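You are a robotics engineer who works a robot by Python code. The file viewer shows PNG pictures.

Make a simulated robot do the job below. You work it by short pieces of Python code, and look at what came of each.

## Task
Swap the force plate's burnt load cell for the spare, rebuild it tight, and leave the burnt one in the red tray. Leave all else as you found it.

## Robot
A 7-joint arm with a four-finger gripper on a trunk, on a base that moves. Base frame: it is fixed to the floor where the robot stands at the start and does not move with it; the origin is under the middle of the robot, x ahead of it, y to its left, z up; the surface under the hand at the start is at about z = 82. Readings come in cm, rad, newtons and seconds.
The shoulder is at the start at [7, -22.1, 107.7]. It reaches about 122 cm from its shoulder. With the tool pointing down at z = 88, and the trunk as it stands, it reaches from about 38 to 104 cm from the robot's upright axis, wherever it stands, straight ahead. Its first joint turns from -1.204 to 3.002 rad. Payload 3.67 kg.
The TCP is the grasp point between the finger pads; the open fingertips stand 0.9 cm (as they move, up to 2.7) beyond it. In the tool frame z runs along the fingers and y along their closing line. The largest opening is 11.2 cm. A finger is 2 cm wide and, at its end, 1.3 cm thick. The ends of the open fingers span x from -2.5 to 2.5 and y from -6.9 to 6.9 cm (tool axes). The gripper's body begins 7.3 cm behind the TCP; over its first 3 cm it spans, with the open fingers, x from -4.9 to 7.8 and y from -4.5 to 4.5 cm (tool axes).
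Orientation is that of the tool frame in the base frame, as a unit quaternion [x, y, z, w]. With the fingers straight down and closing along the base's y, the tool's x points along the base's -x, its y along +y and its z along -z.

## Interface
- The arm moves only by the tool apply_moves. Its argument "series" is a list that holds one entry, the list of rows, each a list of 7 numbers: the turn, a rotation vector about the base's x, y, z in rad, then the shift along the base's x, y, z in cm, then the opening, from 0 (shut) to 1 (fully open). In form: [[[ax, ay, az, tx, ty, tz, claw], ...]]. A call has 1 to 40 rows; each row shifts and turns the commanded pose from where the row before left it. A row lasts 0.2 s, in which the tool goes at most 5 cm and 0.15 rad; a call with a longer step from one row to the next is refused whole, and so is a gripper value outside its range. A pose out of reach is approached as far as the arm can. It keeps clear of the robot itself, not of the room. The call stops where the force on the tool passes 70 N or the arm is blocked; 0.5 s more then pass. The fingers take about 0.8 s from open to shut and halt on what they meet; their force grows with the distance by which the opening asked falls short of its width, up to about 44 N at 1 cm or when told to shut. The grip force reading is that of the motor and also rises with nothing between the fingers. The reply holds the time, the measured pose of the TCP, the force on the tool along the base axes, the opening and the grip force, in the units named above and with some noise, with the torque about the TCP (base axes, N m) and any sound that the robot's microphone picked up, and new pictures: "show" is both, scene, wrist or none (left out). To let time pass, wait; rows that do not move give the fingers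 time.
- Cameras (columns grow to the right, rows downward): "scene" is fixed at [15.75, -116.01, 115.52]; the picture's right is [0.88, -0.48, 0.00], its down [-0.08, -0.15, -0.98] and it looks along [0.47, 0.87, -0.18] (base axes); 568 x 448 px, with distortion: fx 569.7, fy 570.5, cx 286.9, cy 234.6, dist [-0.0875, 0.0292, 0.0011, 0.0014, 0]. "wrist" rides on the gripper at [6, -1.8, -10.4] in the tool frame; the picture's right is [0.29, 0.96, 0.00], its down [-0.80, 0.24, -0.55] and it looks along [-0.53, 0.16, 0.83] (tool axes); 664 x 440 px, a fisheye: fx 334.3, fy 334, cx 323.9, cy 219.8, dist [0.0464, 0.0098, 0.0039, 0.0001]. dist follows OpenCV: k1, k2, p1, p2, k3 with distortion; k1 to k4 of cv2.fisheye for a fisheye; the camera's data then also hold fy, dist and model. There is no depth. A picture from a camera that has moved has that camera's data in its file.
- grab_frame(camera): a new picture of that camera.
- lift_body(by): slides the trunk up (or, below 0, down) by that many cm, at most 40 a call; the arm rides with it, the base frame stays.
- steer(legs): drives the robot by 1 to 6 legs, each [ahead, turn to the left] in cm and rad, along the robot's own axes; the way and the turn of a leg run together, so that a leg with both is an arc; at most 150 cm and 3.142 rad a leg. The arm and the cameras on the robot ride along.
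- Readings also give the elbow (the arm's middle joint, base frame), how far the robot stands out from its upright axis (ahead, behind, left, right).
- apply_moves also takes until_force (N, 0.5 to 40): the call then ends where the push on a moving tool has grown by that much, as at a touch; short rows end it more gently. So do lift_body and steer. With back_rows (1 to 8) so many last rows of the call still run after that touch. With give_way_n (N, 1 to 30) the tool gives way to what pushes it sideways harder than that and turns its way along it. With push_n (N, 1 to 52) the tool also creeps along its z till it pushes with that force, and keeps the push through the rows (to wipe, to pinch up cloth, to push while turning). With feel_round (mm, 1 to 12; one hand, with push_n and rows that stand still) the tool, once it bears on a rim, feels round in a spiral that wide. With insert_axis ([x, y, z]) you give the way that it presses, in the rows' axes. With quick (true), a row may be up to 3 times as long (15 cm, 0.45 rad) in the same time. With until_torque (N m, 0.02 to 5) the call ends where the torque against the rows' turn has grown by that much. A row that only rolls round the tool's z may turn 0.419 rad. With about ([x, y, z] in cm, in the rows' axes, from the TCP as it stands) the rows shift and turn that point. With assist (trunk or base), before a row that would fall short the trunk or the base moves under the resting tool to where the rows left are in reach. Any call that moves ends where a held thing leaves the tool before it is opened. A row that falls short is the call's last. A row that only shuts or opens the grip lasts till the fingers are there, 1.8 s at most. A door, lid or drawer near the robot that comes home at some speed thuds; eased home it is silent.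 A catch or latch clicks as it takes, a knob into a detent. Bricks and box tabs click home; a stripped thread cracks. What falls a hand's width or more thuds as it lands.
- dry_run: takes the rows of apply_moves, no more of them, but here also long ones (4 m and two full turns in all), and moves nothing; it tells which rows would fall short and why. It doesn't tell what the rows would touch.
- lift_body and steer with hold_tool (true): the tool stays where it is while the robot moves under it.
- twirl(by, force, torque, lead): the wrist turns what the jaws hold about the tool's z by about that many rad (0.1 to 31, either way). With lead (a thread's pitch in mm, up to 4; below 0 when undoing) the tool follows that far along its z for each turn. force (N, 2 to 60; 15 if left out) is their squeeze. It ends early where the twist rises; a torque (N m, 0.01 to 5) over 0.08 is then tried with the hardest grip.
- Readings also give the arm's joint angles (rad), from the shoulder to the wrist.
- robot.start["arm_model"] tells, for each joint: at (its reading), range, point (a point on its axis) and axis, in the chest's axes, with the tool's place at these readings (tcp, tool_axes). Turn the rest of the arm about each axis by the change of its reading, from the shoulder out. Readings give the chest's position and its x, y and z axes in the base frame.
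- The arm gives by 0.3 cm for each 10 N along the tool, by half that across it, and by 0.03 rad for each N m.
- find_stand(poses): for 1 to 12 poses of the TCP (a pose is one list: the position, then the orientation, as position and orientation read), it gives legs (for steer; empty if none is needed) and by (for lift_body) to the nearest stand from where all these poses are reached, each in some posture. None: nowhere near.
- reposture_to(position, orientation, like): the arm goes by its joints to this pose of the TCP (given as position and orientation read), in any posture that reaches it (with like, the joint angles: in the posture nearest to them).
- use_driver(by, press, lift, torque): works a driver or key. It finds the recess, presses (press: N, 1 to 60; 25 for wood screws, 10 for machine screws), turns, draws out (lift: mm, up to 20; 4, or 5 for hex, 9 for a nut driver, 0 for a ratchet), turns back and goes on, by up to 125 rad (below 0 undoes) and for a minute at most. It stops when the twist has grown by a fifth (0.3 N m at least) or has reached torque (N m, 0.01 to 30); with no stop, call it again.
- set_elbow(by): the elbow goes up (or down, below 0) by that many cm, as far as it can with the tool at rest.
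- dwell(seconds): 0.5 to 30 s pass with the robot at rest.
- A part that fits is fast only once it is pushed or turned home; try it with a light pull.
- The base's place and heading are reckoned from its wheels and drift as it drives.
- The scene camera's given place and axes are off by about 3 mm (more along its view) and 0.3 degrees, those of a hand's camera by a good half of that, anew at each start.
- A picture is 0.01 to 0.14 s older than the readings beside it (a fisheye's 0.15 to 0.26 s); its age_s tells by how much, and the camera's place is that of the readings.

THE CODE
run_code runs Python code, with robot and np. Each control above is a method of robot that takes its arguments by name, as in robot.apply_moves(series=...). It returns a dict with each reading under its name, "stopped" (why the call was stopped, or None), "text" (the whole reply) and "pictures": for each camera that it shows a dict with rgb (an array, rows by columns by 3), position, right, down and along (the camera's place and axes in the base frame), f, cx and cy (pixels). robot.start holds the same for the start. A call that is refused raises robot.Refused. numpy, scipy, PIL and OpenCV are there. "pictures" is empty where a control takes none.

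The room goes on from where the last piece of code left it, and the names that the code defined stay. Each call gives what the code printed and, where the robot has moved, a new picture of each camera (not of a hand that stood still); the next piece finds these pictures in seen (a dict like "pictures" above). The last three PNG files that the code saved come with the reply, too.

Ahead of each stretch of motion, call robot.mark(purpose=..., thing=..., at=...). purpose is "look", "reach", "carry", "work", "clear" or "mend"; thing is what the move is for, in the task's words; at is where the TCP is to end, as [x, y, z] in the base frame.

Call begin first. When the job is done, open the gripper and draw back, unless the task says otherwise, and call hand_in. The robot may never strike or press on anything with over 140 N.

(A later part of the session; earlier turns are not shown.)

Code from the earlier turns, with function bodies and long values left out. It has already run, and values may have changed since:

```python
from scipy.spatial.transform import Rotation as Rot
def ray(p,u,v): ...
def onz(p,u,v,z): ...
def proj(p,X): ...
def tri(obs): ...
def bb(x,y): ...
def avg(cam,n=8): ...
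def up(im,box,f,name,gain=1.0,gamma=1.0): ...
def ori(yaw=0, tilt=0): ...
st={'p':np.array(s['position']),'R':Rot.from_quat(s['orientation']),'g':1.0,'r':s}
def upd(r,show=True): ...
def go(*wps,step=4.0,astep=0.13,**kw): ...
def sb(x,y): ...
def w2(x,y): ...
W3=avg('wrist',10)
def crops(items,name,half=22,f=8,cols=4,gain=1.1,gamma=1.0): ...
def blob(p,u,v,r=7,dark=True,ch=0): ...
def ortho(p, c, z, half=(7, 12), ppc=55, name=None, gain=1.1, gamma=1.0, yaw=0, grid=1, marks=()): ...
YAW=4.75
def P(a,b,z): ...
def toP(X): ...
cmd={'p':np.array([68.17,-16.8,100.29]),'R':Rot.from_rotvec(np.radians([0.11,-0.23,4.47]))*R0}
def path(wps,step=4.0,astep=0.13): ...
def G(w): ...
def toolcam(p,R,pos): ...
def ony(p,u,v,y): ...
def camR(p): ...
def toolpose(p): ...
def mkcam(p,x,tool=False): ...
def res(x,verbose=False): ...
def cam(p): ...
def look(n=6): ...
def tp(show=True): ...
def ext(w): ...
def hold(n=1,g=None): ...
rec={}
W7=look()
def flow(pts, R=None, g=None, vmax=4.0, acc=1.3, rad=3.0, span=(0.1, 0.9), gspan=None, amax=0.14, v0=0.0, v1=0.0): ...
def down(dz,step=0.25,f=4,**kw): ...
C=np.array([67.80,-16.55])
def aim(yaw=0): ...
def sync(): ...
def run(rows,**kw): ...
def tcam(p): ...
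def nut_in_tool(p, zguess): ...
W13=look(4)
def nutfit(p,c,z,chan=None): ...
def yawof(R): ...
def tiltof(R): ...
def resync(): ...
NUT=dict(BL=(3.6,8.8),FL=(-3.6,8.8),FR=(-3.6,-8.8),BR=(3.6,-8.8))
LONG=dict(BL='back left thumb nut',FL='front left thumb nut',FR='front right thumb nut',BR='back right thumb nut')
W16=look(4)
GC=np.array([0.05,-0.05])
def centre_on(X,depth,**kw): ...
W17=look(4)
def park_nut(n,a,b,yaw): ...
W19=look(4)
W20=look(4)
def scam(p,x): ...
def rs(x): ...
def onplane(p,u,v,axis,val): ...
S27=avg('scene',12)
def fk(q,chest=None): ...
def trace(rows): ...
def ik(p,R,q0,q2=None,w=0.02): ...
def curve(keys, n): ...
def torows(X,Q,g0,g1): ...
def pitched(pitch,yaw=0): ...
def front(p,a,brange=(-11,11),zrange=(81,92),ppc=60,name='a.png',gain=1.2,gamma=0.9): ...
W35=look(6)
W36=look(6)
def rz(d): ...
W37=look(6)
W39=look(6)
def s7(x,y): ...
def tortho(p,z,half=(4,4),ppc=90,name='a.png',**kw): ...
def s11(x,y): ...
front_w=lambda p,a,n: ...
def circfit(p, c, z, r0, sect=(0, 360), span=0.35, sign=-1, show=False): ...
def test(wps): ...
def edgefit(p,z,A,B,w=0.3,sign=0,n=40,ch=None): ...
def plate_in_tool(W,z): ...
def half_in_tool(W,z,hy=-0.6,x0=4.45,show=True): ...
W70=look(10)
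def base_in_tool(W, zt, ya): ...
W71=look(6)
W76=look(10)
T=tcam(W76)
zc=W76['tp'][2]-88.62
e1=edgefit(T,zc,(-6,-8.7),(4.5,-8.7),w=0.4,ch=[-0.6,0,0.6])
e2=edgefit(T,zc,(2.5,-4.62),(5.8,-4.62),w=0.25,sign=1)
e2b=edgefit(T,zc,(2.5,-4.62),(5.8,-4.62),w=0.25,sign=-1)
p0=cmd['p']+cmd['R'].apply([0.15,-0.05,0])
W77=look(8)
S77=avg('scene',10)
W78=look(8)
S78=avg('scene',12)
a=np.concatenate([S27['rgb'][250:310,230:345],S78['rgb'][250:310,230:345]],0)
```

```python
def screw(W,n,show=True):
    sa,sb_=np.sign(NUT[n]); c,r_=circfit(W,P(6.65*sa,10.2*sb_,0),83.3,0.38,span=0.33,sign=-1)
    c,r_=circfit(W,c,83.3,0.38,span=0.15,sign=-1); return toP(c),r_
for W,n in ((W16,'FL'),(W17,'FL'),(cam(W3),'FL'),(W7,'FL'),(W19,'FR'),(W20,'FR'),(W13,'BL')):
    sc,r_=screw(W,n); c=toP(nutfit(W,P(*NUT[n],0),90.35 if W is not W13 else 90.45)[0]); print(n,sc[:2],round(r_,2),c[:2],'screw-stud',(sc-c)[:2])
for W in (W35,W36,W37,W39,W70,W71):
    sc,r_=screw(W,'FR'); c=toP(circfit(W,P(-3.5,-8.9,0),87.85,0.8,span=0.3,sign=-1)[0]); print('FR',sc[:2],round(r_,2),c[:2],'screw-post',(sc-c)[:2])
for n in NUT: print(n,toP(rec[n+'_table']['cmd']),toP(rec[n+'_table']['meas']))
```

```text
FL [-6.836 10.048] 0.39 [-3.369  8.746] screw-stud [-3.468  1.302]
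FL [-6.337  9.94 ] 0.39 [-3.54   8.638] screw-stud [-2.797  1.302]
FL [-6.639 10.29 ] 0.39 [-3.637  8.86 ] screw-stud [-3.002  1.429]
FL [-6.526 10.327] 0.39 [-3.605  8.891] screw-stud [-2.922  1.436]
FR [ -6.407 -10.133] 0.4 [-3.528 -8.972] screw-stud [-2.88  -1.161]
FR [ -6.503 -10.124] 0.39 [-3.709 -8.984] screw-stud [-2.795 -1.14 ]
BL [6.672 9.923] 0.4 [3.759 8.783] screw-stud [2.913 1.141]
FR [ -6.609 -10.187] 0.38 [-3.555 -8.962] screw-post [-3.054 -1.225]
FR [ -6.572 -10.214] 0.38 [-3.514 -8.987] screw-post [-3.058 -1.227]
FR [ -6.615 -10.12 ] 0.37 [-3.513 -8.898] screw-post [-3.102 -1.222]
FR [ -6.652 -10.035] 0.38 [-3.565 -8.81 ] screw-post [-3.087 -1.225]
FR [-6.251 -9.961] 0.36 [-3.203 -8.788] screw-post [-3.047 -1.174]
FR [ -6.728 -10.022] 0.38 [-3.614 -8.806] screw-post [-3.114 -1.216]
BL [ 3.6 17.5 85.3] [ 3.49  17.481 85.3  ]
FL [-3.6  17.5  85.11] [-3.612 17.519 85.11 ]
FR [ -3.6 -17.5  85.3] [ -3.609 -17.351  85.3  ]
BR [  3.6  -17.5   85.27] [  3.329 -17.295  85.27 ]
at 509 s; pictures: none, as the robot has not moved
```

```python
import inspect
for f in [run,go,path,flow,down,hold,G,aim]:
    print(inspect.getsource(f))
for k,v in rec.items():
    print(k, v if not isinstance(v,(tuple,list)) else [ (toP(x).round(2) if isinstance(x,np.ndarray) and x.shape==(3,) else (round(yawof(x),1) if isinstance(x,Rot) else x)) for x in v])
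S80=avg('scene',8); W80=look(6)
up(S80['rgb'],(180,200,480,400),4,'a.png'); up(W80['rgb'],(0,0,664,440),2,'b.png')
```

```text
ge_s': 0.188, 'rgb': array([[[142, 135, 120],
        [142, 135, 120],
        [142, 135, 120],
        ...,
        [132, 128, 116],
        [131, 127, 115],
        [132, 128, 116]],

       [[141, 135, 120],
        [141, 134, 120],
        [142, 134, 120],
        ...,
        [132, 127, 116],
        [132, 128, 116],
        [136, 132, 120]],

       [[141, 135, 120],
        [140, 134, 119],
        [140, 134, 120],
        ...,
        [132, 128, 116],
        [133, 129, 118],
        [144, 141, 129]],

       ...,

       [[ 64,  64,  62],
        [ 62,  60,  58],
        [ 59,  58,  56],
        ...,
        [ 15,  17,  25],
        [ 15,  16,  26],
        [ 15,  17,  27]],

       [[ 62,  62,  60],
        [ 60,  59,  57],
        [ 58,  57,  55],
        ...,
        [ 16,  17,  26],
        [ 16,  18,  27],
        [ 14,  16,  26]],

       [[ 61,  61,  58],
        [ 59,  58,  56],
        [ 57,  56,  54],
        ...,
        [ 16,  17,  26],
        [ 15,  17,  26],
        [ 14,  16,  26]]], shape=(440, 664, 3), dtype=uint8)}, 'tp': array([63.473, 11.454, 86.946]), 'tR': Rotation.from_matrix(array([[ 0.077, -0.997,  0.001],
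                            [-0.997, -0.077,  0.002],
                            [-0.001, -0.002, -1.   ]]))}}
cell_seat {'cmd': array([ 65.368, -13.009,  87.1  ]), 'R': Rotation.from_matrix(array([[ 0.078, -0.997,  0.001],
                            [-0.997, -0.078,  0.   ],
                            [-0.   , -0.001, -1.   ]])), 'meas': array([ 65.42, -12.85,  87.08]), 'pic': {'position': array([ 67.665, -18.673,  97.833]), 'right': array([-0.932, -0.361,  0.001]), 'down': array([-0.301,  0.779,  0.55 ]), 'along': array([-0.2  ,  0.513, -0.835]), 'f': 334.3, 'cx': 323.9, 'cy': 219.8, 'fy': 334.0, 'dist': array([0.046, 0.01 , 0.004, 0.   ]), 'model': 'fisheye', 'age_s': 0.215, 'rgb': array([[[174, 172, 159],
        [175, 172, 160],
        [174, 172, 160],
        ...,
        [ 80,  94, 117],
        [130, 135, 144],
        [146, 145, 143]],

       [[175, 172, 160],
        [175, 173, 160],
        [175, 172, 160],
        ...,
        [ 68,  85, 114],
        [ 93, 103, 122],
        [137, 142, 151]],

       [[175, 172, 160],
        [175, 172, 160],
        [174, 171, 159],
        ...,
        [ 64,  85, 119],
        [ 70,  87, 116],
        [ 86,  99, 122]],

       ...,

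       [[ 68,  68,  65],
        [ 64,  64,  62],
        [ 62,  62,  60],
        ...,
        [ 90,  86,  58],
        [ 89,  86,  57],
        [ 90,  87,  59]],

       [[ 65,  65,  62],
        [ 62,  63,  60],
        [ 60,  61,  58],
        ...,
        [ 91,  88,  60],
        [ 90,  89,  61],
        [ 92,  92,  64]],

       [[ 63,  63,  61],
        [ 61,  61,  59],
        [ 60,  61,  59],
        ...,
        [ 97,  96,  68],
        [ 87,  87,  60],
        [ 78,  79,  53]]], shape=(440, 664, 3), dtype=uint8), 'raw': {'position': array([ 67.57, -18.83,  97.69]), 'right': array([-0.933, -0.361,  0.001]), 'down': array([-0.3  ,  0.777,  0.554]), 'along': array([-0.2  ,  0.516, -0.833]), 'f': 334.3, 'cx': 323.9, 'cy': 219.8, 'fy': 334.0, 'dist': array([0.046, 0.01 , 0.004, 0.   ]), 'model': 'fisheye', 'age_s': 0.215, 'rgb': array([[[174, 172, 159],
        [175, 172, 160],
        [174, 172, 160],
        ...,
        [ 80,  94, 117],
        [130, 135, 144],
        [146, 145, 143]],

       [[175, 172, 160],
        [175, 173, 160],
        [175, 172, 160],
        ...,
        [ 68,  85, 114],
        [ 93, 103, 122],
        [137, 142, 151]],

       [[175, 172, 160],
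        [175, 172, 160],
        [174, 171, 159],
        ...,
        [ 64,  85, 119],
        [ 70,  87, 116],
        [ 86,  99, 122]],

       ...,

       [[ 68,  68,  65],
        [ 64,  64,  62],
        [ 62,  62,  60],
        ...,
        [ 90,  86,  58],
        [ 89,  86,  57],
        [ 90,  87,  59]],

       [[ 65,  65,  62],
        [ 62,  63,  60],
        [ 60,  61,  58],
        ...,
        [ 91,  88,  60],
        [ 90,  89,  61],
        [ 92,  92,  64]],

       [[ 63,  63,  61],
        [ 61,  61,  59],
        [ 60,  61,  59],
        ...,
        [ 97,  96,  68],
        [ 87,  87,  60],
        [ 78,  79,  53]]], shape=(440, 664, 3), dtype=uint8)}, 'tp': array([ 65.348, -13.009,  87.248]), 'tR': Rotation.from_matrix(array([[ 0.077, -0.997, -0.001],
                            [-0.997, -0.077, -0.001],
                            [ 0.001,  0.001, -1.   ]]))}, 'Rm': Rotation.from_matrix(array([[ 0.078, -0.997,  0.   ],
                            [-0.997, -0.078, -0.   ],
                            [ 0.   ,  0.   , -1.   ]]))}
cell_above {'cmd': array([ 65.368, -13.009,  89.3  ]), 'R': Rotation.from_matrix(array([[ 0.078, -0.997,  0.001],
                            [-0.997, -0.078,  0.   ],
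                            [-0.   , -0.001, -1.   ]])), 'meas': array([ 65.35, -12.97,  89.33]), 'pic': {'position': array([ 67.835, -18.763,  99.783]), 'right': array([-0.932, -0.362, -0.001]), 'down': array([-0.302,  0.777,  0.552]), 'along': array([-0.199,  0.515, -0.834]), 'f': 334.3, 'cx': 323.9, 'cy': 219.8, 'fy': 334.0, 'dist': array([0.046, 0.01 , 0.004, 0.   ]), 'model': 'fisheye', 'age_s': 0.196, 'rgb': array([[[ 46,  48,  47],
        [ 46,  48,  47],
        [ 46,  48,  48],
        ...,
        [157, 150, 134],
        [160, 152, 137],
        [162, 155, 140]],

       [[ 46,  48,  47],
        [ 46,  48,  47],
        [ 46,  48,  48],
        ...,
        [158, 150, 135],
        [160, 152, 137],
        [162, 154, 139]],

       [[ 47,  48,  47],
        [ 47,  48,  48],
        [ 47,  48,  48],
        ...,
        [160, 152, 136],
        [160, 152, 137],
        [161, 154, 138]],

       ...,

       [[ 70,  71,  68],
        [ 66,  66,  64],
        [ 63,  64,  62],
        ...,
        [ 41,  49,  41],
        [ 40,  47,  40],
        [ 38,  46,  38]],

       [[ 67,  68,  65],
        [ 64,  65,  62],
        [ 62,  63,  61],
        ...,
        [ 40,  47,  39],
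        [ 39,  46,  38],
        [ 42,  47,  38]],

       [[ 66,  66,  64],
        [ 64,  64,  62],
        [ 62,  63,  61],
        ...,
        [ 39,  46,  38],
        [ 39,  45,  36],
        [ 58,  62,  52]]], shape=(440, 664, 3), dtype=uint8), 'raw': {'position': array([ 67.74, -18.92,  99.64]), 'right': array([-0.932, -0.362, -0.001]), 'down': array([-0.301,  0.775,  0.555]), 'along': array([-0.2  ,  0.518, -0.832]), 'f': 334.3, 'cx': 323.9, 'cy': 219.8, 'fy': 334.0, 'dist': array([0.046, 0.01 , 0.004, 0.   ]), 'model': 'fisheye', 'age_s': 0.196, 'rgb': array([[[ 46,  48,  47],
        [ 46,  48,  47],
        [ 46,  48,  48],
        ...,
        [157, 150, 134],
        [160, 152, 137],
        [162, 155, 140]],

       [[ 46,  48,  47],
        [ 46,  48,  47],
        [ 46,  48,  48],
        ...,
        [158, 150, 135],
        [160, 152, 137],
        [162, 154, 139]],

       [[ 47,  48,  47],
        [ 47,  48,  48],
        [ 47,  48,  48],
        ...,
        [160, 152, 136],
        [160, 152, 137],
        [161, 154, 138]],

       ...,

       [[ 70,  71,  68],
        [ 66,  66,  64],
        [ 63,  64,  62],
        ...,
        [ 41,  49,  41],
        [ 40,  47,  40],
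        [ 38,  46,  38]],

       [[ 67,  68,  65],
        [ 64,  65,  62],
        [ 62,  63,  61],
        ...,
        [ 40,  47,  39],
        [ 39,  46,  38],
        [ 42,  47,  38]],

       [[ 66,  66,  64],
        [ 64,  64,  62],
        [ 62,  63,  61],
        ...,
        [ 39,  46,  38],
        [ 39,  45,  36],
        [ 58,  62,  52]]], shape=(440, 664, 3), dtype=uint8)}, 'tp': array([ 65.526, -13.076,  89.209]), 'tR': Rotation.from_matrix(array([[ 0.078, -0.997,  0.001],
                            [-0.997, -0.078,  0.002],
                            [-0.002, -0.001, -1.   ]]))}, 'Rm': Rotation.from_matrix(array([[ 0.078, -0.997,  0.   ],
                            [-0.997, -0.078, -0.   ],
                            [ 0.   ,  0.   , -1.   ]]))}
at 509 s; pictures: a.png, b.png
```

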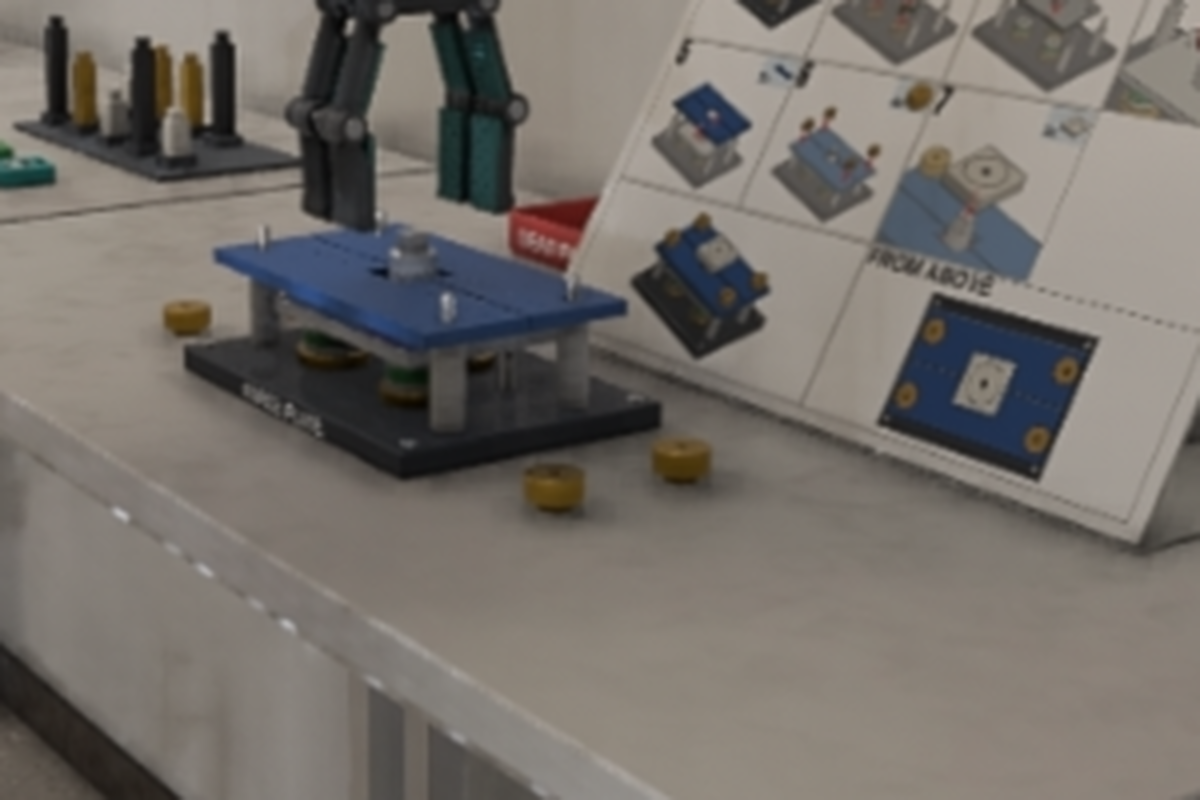

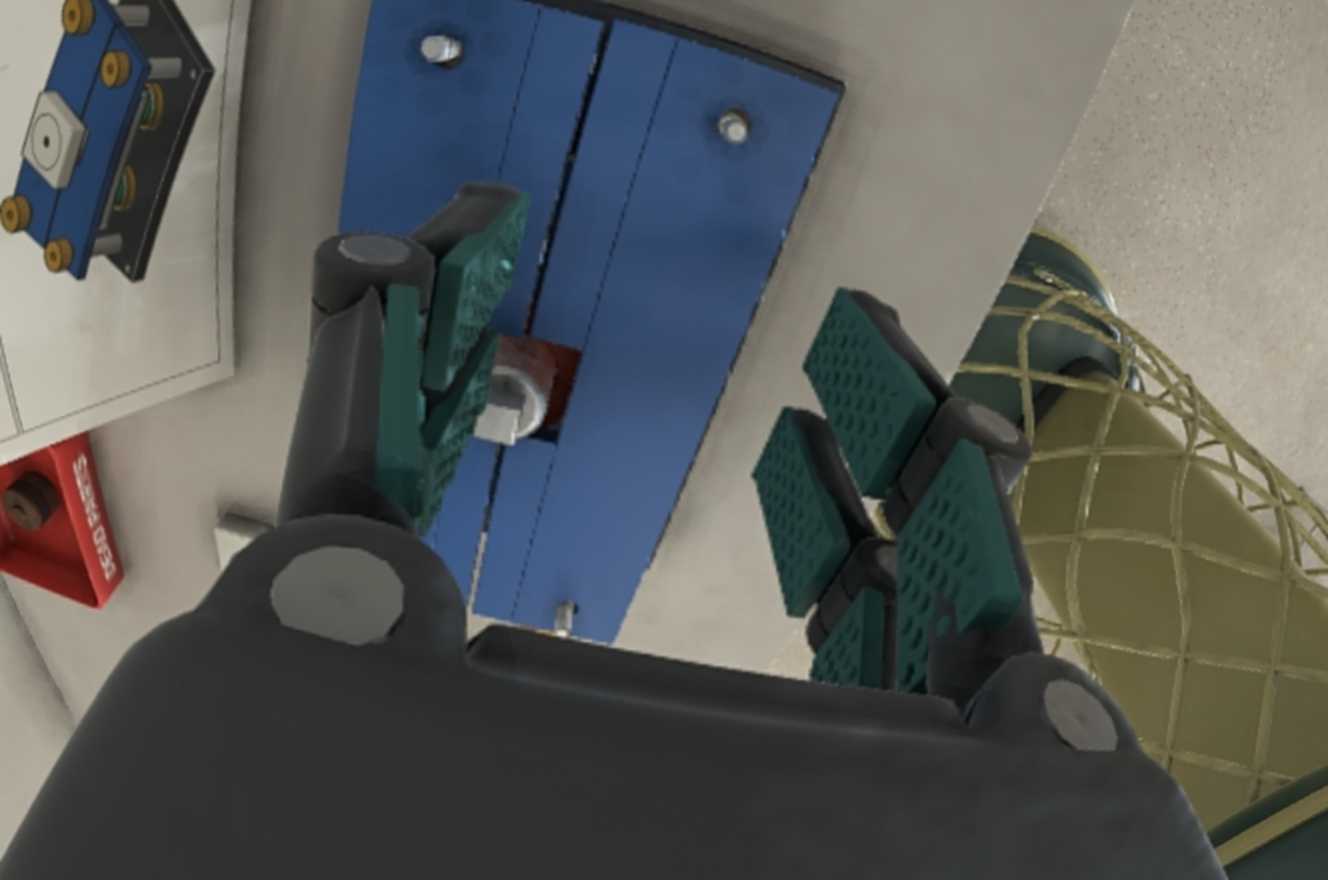

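```python
for k in ['FR_seat','FR_table','BR_seat','BR_table','FL_seat','FL_table','BL_table','pad_seat','pad_table']:
    v=rec[k]
    if isinstance(v,dict): print(k,list(v.keys()), toP(v['cmd']).round(2) if 'cmd' in v else None, round(yawof(v['R']),1) if 'R' in v else None)
    else: print(k,type(v))
up(S80['rgb'],(330,130,500,340),6,'a.png')
```

```text
FR_seat ['cmd', 'meas'] [-3.57 -8.72 91.77] None
FR_table ['cmd', 'R', 'meas'] [ -3.6 -17.5  85.3] 95.0
BR_seat ['cmd', 'meas'] [ 3.62 -8.97 91.83] None
BR_table ['cmd', 'R', 'meas'] [  3.6  -17.5   85.27] 95.0
FL_seat ['cmd', 'meas'] [-3.44  9.   91.8 ] None
FL_table ['cmd', 'R', 'meas'] [-3.6  17.5  85.11] 110.0
BL_table ['cmd', 'R', 'meas'] [ 3.6 17.5 85.3] 100.0
pad_seat ['cmd', 'tool', 'pic'] [ 0.01 -0.01 92.8 ] None
pad_table ['cmd', 'tool'] [11.48 18.06 84.91] None
at 509 s; pictures: a.png
```

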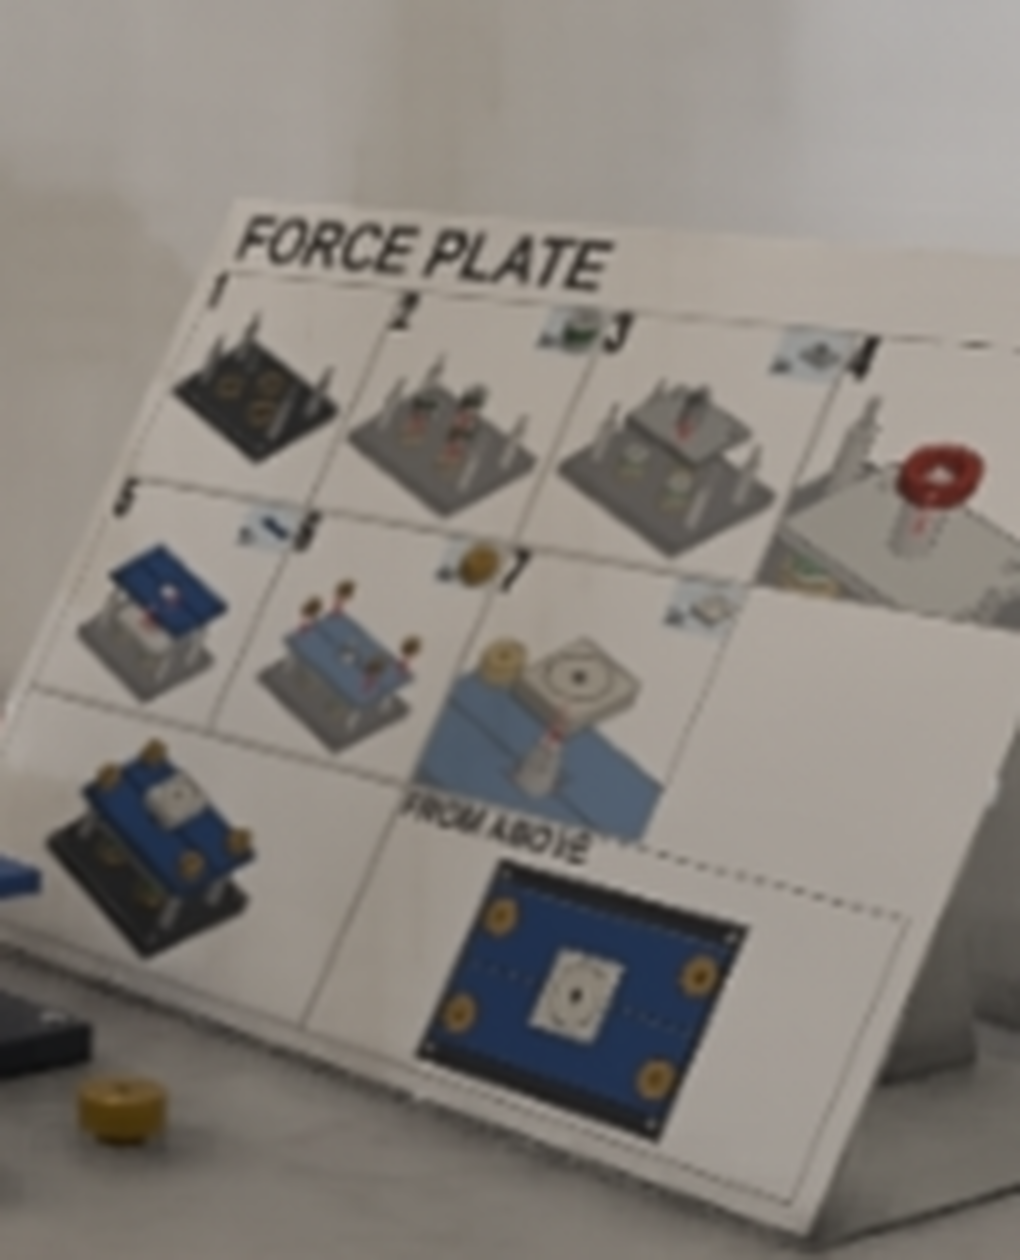

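```python
for j in robot.start['arm_model']['joints'] if isinstance(robot.start['arm_model'],dict) and 'joints' in robot.start['arm_model'] else []: print(j['range'])
ortho(W80,P(0,-8,0),90.0,half=(7,4),ppc=80,name='c.png',yaw=YAW)
robot.mark(purpose='reach',thing=LONG['FR'],at=[float(x) for x in P(-3.6,-17.4,85.2)])
r=run(flow([P(-3.6,-17.4,95.0),P(-3.6,-17.4,87.2)],R=aim(90),g=G(3.7),rad=4))
W=look(6); X,ph,k=nut_in_tool(W,3.35); print(X,ph,k)
tortho(W,X[2],name='a.png',marks=[(X[0],X[1],1.4),(GC[0],GC[1],0.1)])
```

```text
t 511.7 p [65.76, -34.3, 87.19] rot [ 0.258 -0.386 94.782] F [-0.2, 0.0, -0.4] T [-0.03, -0.04, -0.01] w 3.7 gf 0.0 stop None
    ["joints allow a turn about the tool's z of: [5.934, -2.094]"]
    plate axes [ -3.503 -17.52   87.19 ] off cmd [ 0.107 -0.112 -0.01 ] [ 0.408 -0.064  0.032]
[-0.012  0.032  3.363] 8.210379594729023 120
at 512 s; pictures: scene, wrist, c.png, a.png
```

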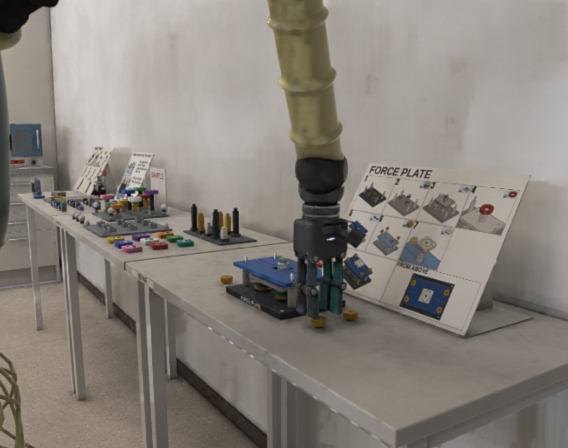

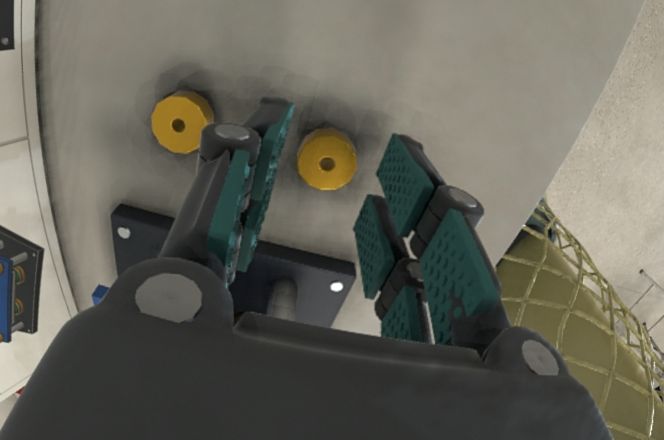

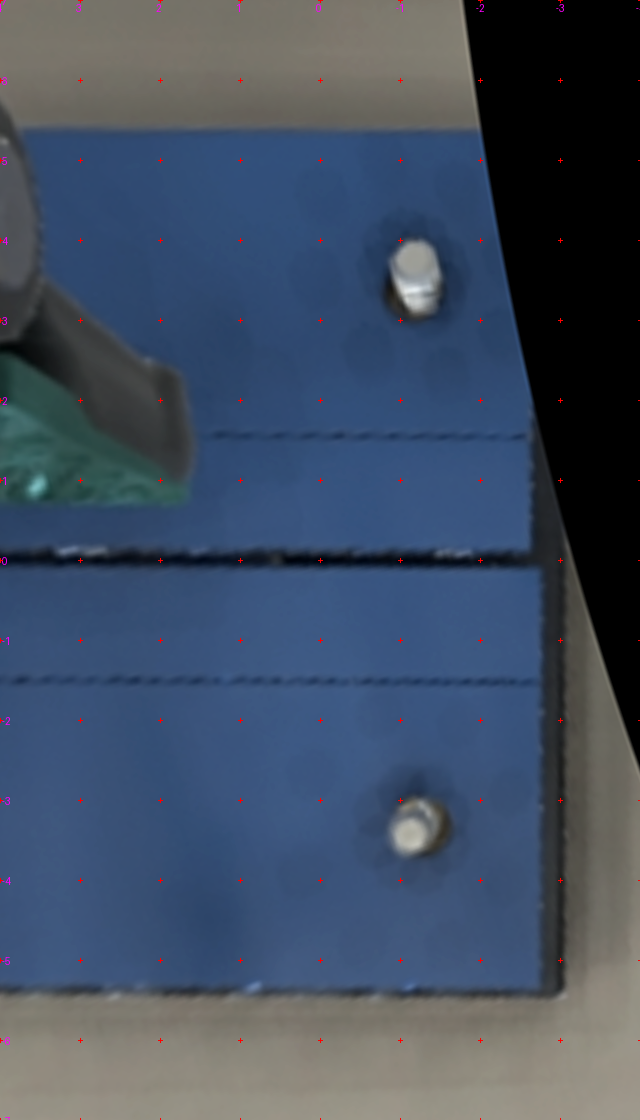

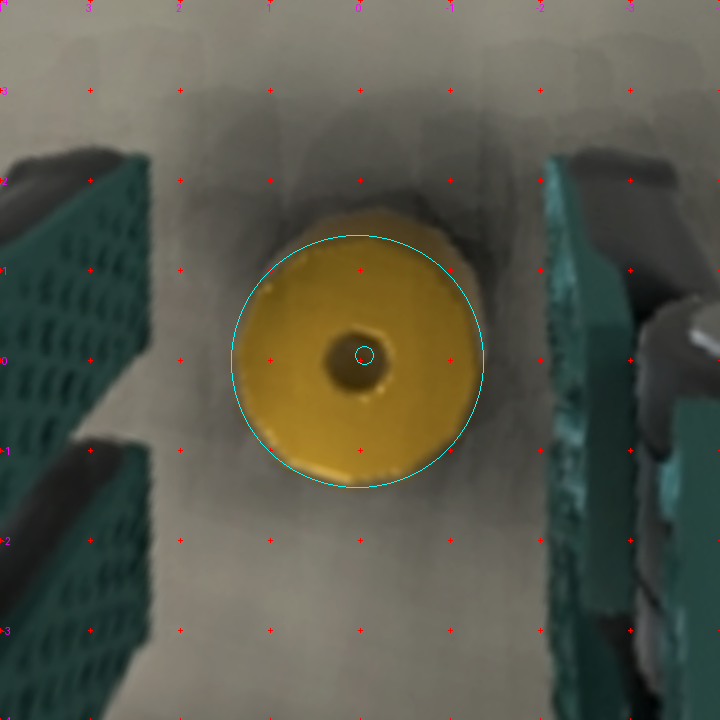

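```python
d=cmd['R'].apply([X[0]-GC[0],X[1]-GC[1],X[2]-1.38])
rows=flow([cmd['p']+d],vmax=1.2)+hold(1,G(1.5))
r=run(rows)
W=look(6); X,ph,k=nut_in_tool(W,1.4); print(X,ph,k)
tortho(W,X[2],name='a.png',marks=[(X[0],X[1],1.4),(GC[0],GC[1],0.1)])
```

```text
t 513.5 p [65.62, -34.15, 85.21] rot [-0.129 -0.515 94.781] F [-0.1, -0.4, 0.9] T [0.03, 0.03, -0.01] w 2.43 gf 35.6 stop None
    ["joints allow a turn about the tool's z of: [5.934, -2.094]"]
    plate axes [ -3.63  -17.359  85.21 ] off cmd [ 0.054 -0.016 -0.007] [ 0.26  -0.395  0.032]
[ 0.066 -0.03   1.319] -10.848074371097496 94
at 513 s; pictures: scene, wrist, a.png
```

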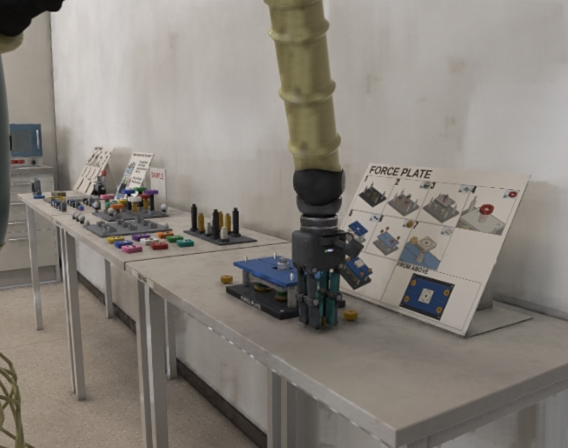

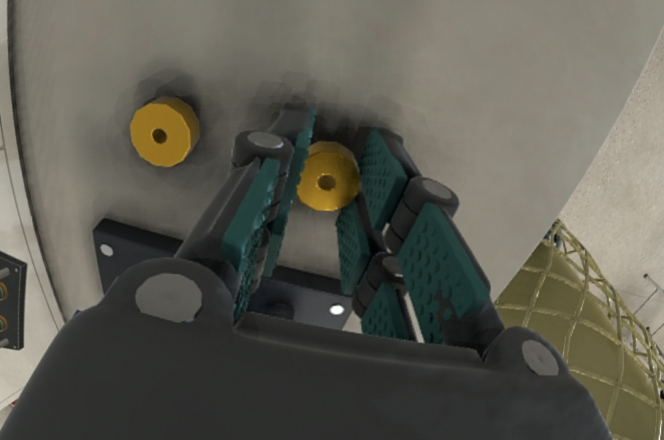

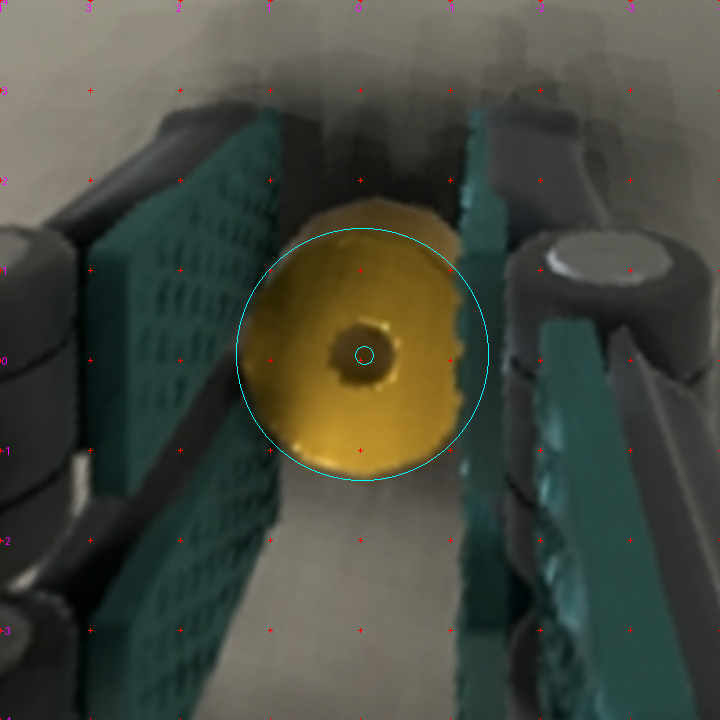

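```python
robot.mark(purpose='carry',thing=LONG['FR'],at=[float(x) for x in P(-3.6,-8.8,92.1)])
r=run(flow([P(-3.6,-17.4,94.3),P(-3.6,-8.8,93.8)],rad=4))
W=look(6); X,ph,k=nut_in_tool(W,1.4); print(X,ph,k,toP(W['tp']))
W81=W
ortho(W,P(0,-8.8,0),90.0,half=(8,4),ppc=70,name='a.png',yaw=YAW)
ortho(W80,P(0,-8.8,0),88.62,half=(8,4),ppc=70,name='b.png',yaw=YAW)
ortho(W,P(0,-8.8,0),88.62,half=(8,4),ppc=70,name='c.png',yaw=YAW)
```

```text
t 515.2 p [64.91, -25.72, 93.68] rot [ 0.129 -0.129 94.782] F [0.3, 0.5, -0.8] T [-0.03, -0.01, 0.01] w 2.43 gf 35.7 stop None
    ["joints allow a turn about the tool's z of: [5.236, -2.269]"]
    plate axes [-3.639 -8.899 93.68 ] off cmd [-0.031 -0.102 -0.12 ] [0.162 0.007 0.032]
[-0.009 -0.017  1.488] -14.181016214731127 95 [-3.593 -8.943 93.701]
at 515 s; pictures: scene, wrist, a.png, b.png, c.png
```

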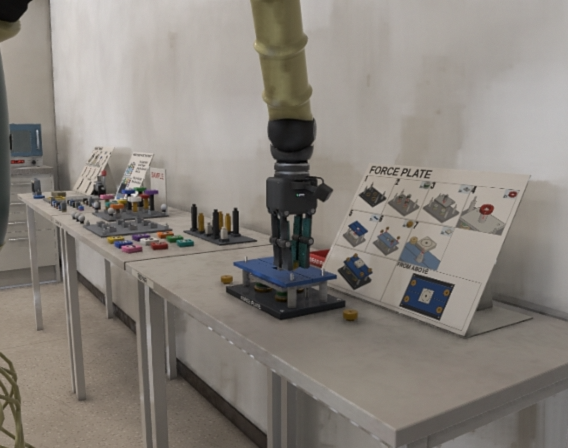

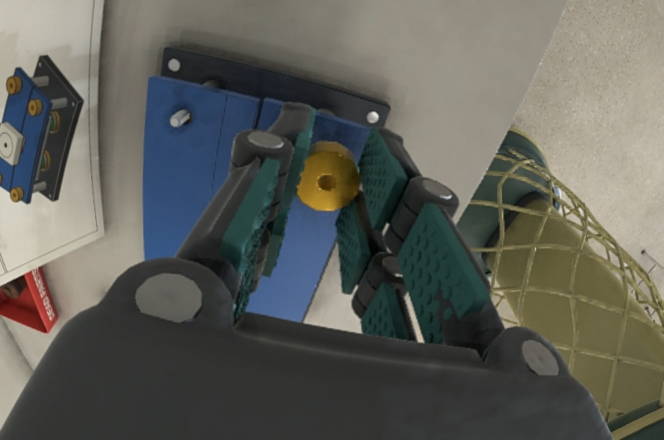

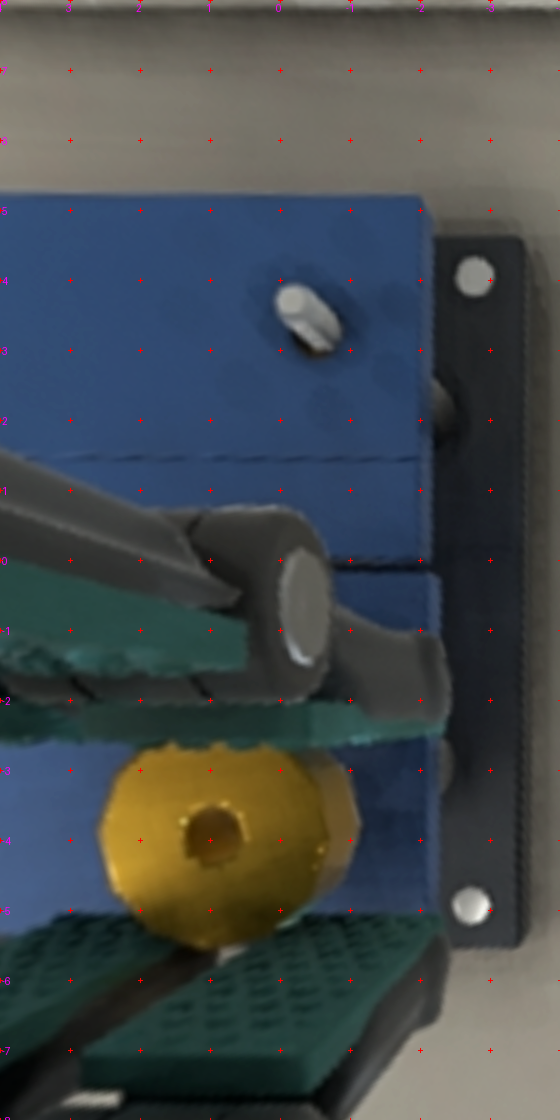

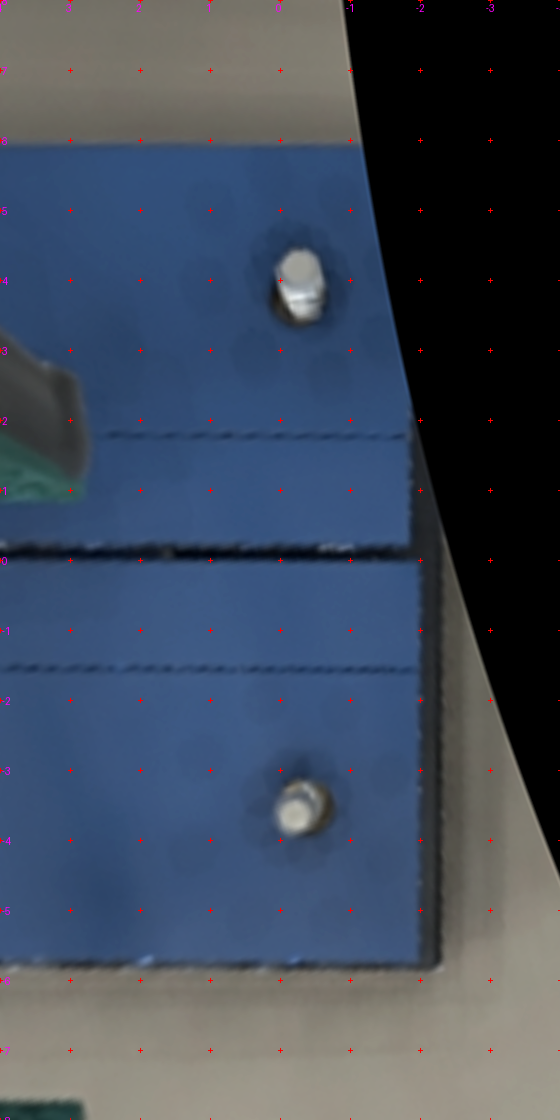

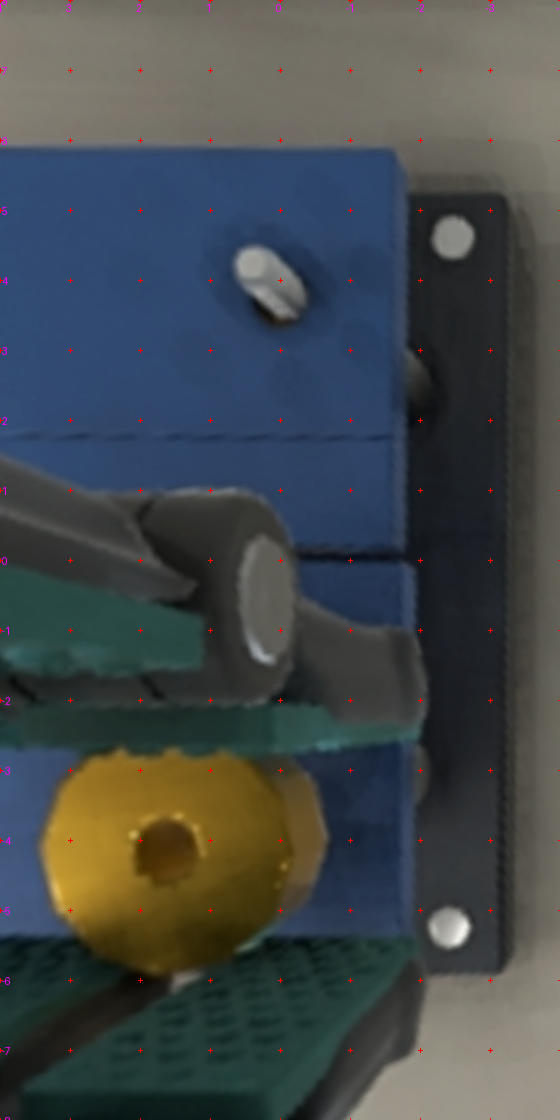

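```python
def studtip(W,n,z=90.0,guess=None):
    g=P(*NUT[n],z) if guess is None else guess
    im=ortho(W,g,z,half=(0.8,0.8),ppc=100,yaw=YAW); return im
def holefit(W,z,c):
    return circfit(W,c,z,0.33,span=0.15,sign=1)
for nm,Wx in [('80',W80),('81',W81)]:
    for n in ['FR','BR']:
        try: print(nm,n,screw(Wx,n))
        except Exception as e: print(e)
zt=W81['tp'][2]-1.36
c,r_,ph,k=nutfit(W81,W81['tp'],zt); print('nut',toP(c),r_,ph,k)
c2,r2=holefit(W81,zt,c); print('hole',toP(c2),r2)
ortho(W81,P(3.6,-8.8,0),90.0,half=(1.2,1.2),ppc=250,name='a.png',yaw=YAW,grid=0.5)
ortho(W81,c,zt,half=(2,2),ppc=180,name='b.png',yaw=YAW,marks=[(0,0,1.4),(0,0,0.33)])
ortho(W80,P(-3.6,-8.8,0),90.0,half=(1.2,1.2),ppc=250,name='c.png',yaw=YAW,grid=0.5)
```

```text
80 FR (array([-6.896, -9.772, 83.3  ]), np.float64(0.37727641847893423))
80 BR (array([  6.526, -10.928,  83.3  ]), np.float64(0.22999999999999987))
81 FR (array([-6.441, -9.991, 83.3  ]), np.float64(0.377370358109935))
81 BR (array([  6.763, -10.064,  83.3  ]), np.float64(0.399602444029555))
nut [-3.558 -8.992 92.341] 1.3372628592754552 13.496863436823066 92
hole [-3.593 -8.98  92.341] 0.358423092152244
at 515 s; pictures: a.png, b.png, c.png
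```

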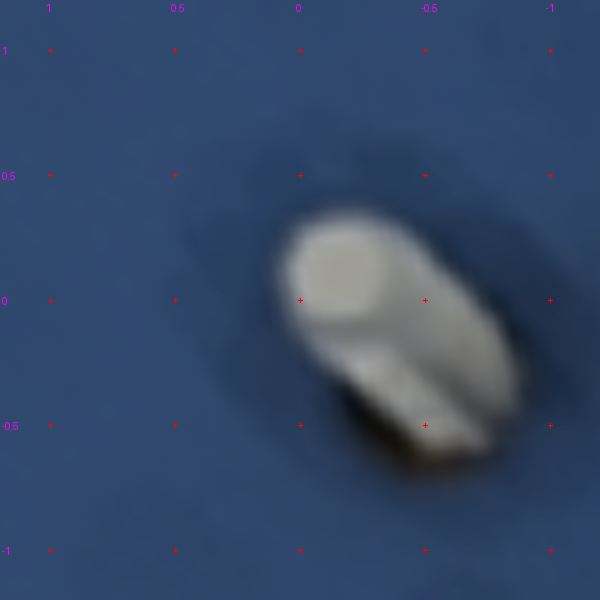

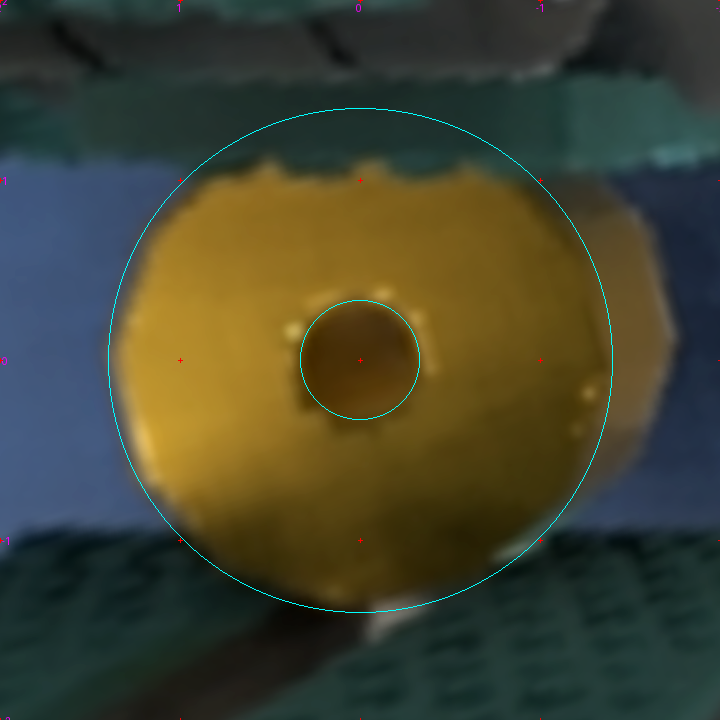

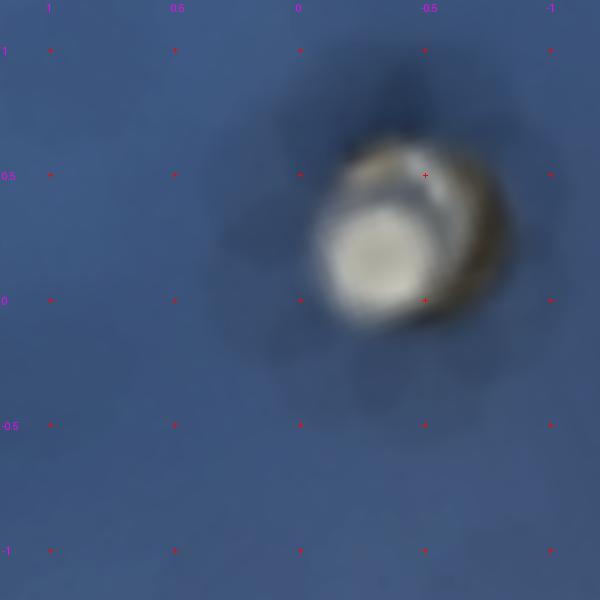

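```python
r=go((P(-3.52,-8.77,93.35),None,None,0.3),(P(-3.52,-8.77,91.8),None,None,0.16),until_force=4)
W=look(6); X,ph,k=nut_in_tool(W,1.4); print(X,ph,k,toP(W['tp']))
up(W['rgb'],(200,60,460,300),4,'a.png')
```

```text
t 518.0 p [64.99, -25.71, 92.14] rot [ 0.129 -0.    94.782] F [1.3, -3.4, -1.3] T [-0.06, -0.01, 0.03] w 2.43 gf 35.2 stop stopped in row 11: the force on the tool changed by as much as was asked; the commanded pose now lies on the row's line, as far along as the tool got
    ["joints allow a turn about the tool's z of: [5.411, -2.269]", "stopped in row 11: the force on the tool changed by as much as was asked; the commanded pose now lies on the row's line, as far along as the tool got"]
    plate axes [-3.559 -8.896 92.14 ] off cmd [-0.028 -0.129  0.   ] [0.078 0.084 0.032]
[ 0.01  -0.014  1.478] -13.160249076690071 93 [-3.478 -8.827 92.105]
at 518 s; pictures: scene, wrist, a.png
```

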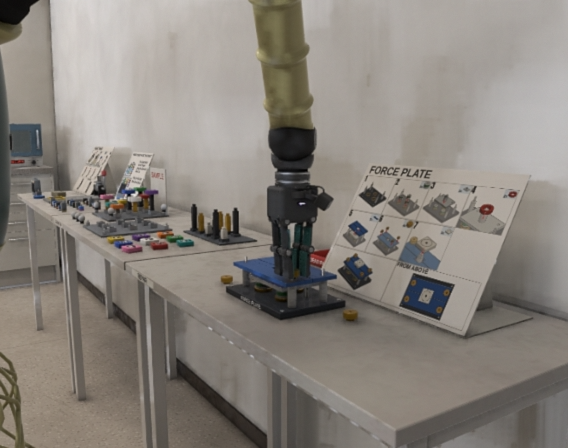

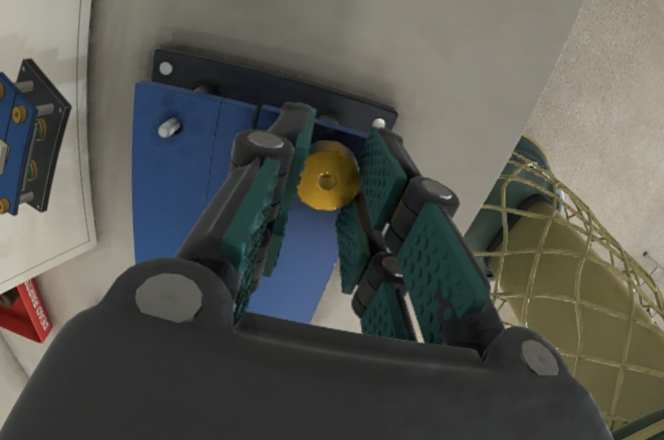

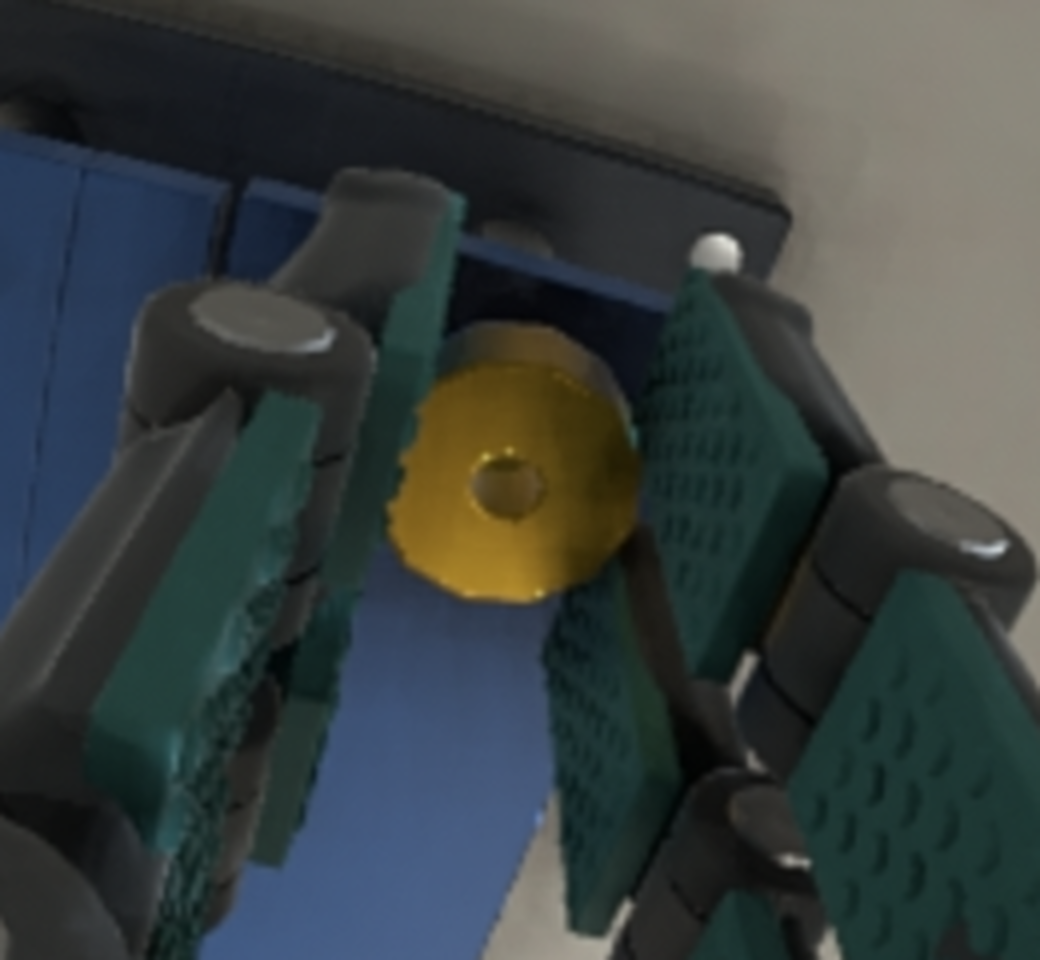

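```python
robot.mark(purpose='work',thing=LONG['FR'],at=[float(x) for x in P(-3.55,-8.85,91.75)])
g=float(st['g'])
r=run([[0,0,0,0.02,-0.05,-0.08,g]]+[[0,0,0,0,0,-0.08,g]]*5,until_force=5)
W=look(6); X,ph,k=nut_in_tool(W,1.4); print(X,ph,k,toP(W['tp']))
```

```text
t 519.2 p [65.0, -25.71, 92.14] rot [ 0.129 -0.129 94.782] F [-0.9, -0.2, 1.4] T [-0.04, 0.06, 0.0] w 2.43 gf 35.2 stop stopped in row 4: the force on the tool changed by as much as was asked; the commanded pose now lies on the row's line, as far along as the tool got
    ["joints allow a turn about the tool's z of: [5.411, -2.269]", "stopped in row 4: the force on the tool changed by as much as was asked; the commanded pose now lies on the row's line, as far along as the tool got"]
    plate axes [-3.549 -8.897 92.14 ] off cmd [-0.038 -0.079  0.   ] [0.162 0.007 0.032]
[ 0.035 -0.018  1.436] -13.002729730868438 93 [-3.476 -8.824 92.104]
at 519 s; pictures: scene, wrist
```

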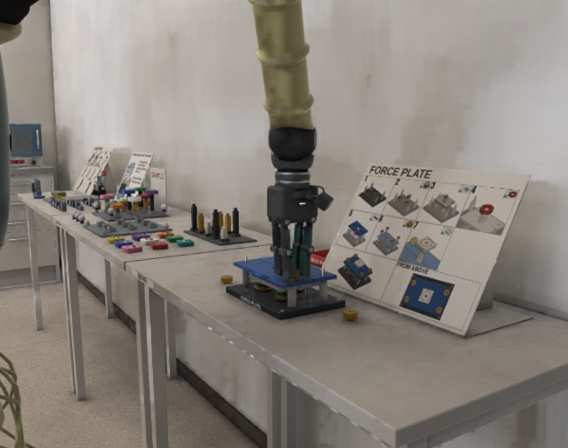

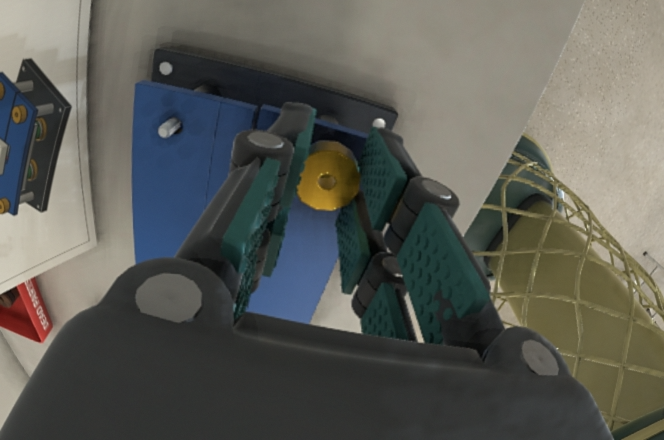

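```python
r=robot.twirl(by=25,force=20,torque=0.2,lead=1); upd(r); print(r['text'])
resync(); st['g']=r['gripper_width']/11.2
W=look(6); X,ph,k=nut_in_tool(W,1.4); print(X,ph,k,toP(W['tp']), 'top',W['tp'][2]-X[2])
up(W['rgb'],(200,60,460,300),4,'a.png')
```

```text
t 586.6 p [64.97, -25.69, 91.89] rot [  0.358   0.    -56.819] F [-0.3, -0.3, -0.1] T [-0.01, -0.03, 0.03] w 3.68 gf 0.1 stop the twist at the wrist rose to the torque asked for
    ['mean force: [-0.22, 0.05, 0.25]', 'fingers rolled: 19.181', 'strokes: 8', 'stopped: the twist at the wrist rose to the torque asked for']
t: 586.6
position: [64.97, -25.69, 91.89]
orientation: [0.476, 0.88, 0.003, 0.0]
contact_force: [-0.3, -0.3, -0.1]
mean force: [-0.22, 0.05, 0.25]
ft_torque: [-0.01, -0.03, 0.03]
gripper_width: 3.68
gripper_force: 0.1
joint angles: [2.334, 0.148, 0.03, 2.028, -0.384, -0.323, 1.271]
elbow: [46.65, -29.8, 158.42]
trunk travel left (down, up): [-70.3, 13.7]
robot x, y, heading: [-0.11, 0.0, -0.002]
stands out: [71.2, 28.0, 30.0, 36.4]
chest position: [0.07, -0.05, 125.7]
chest axes: [[1.0, 0.0, -0.0002], [0.0, 1.0, 0.0003], [0.0002, -0.0003, 1.0]]
fingers rolled: 19.181
strokes: 8
stopped: the twist at the wrist rose to the torque asked for
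yaw -61.614387432522136 tilt [0.192 0.279] [-3.572 -8.878 91.877]
[ 0.114 -0.027  1.436] 5.006515071454139 120 [-3.567 -8.883 91.864] top 90.42821189886176
at 587 s; pictures: scene, wrist, a.png
```

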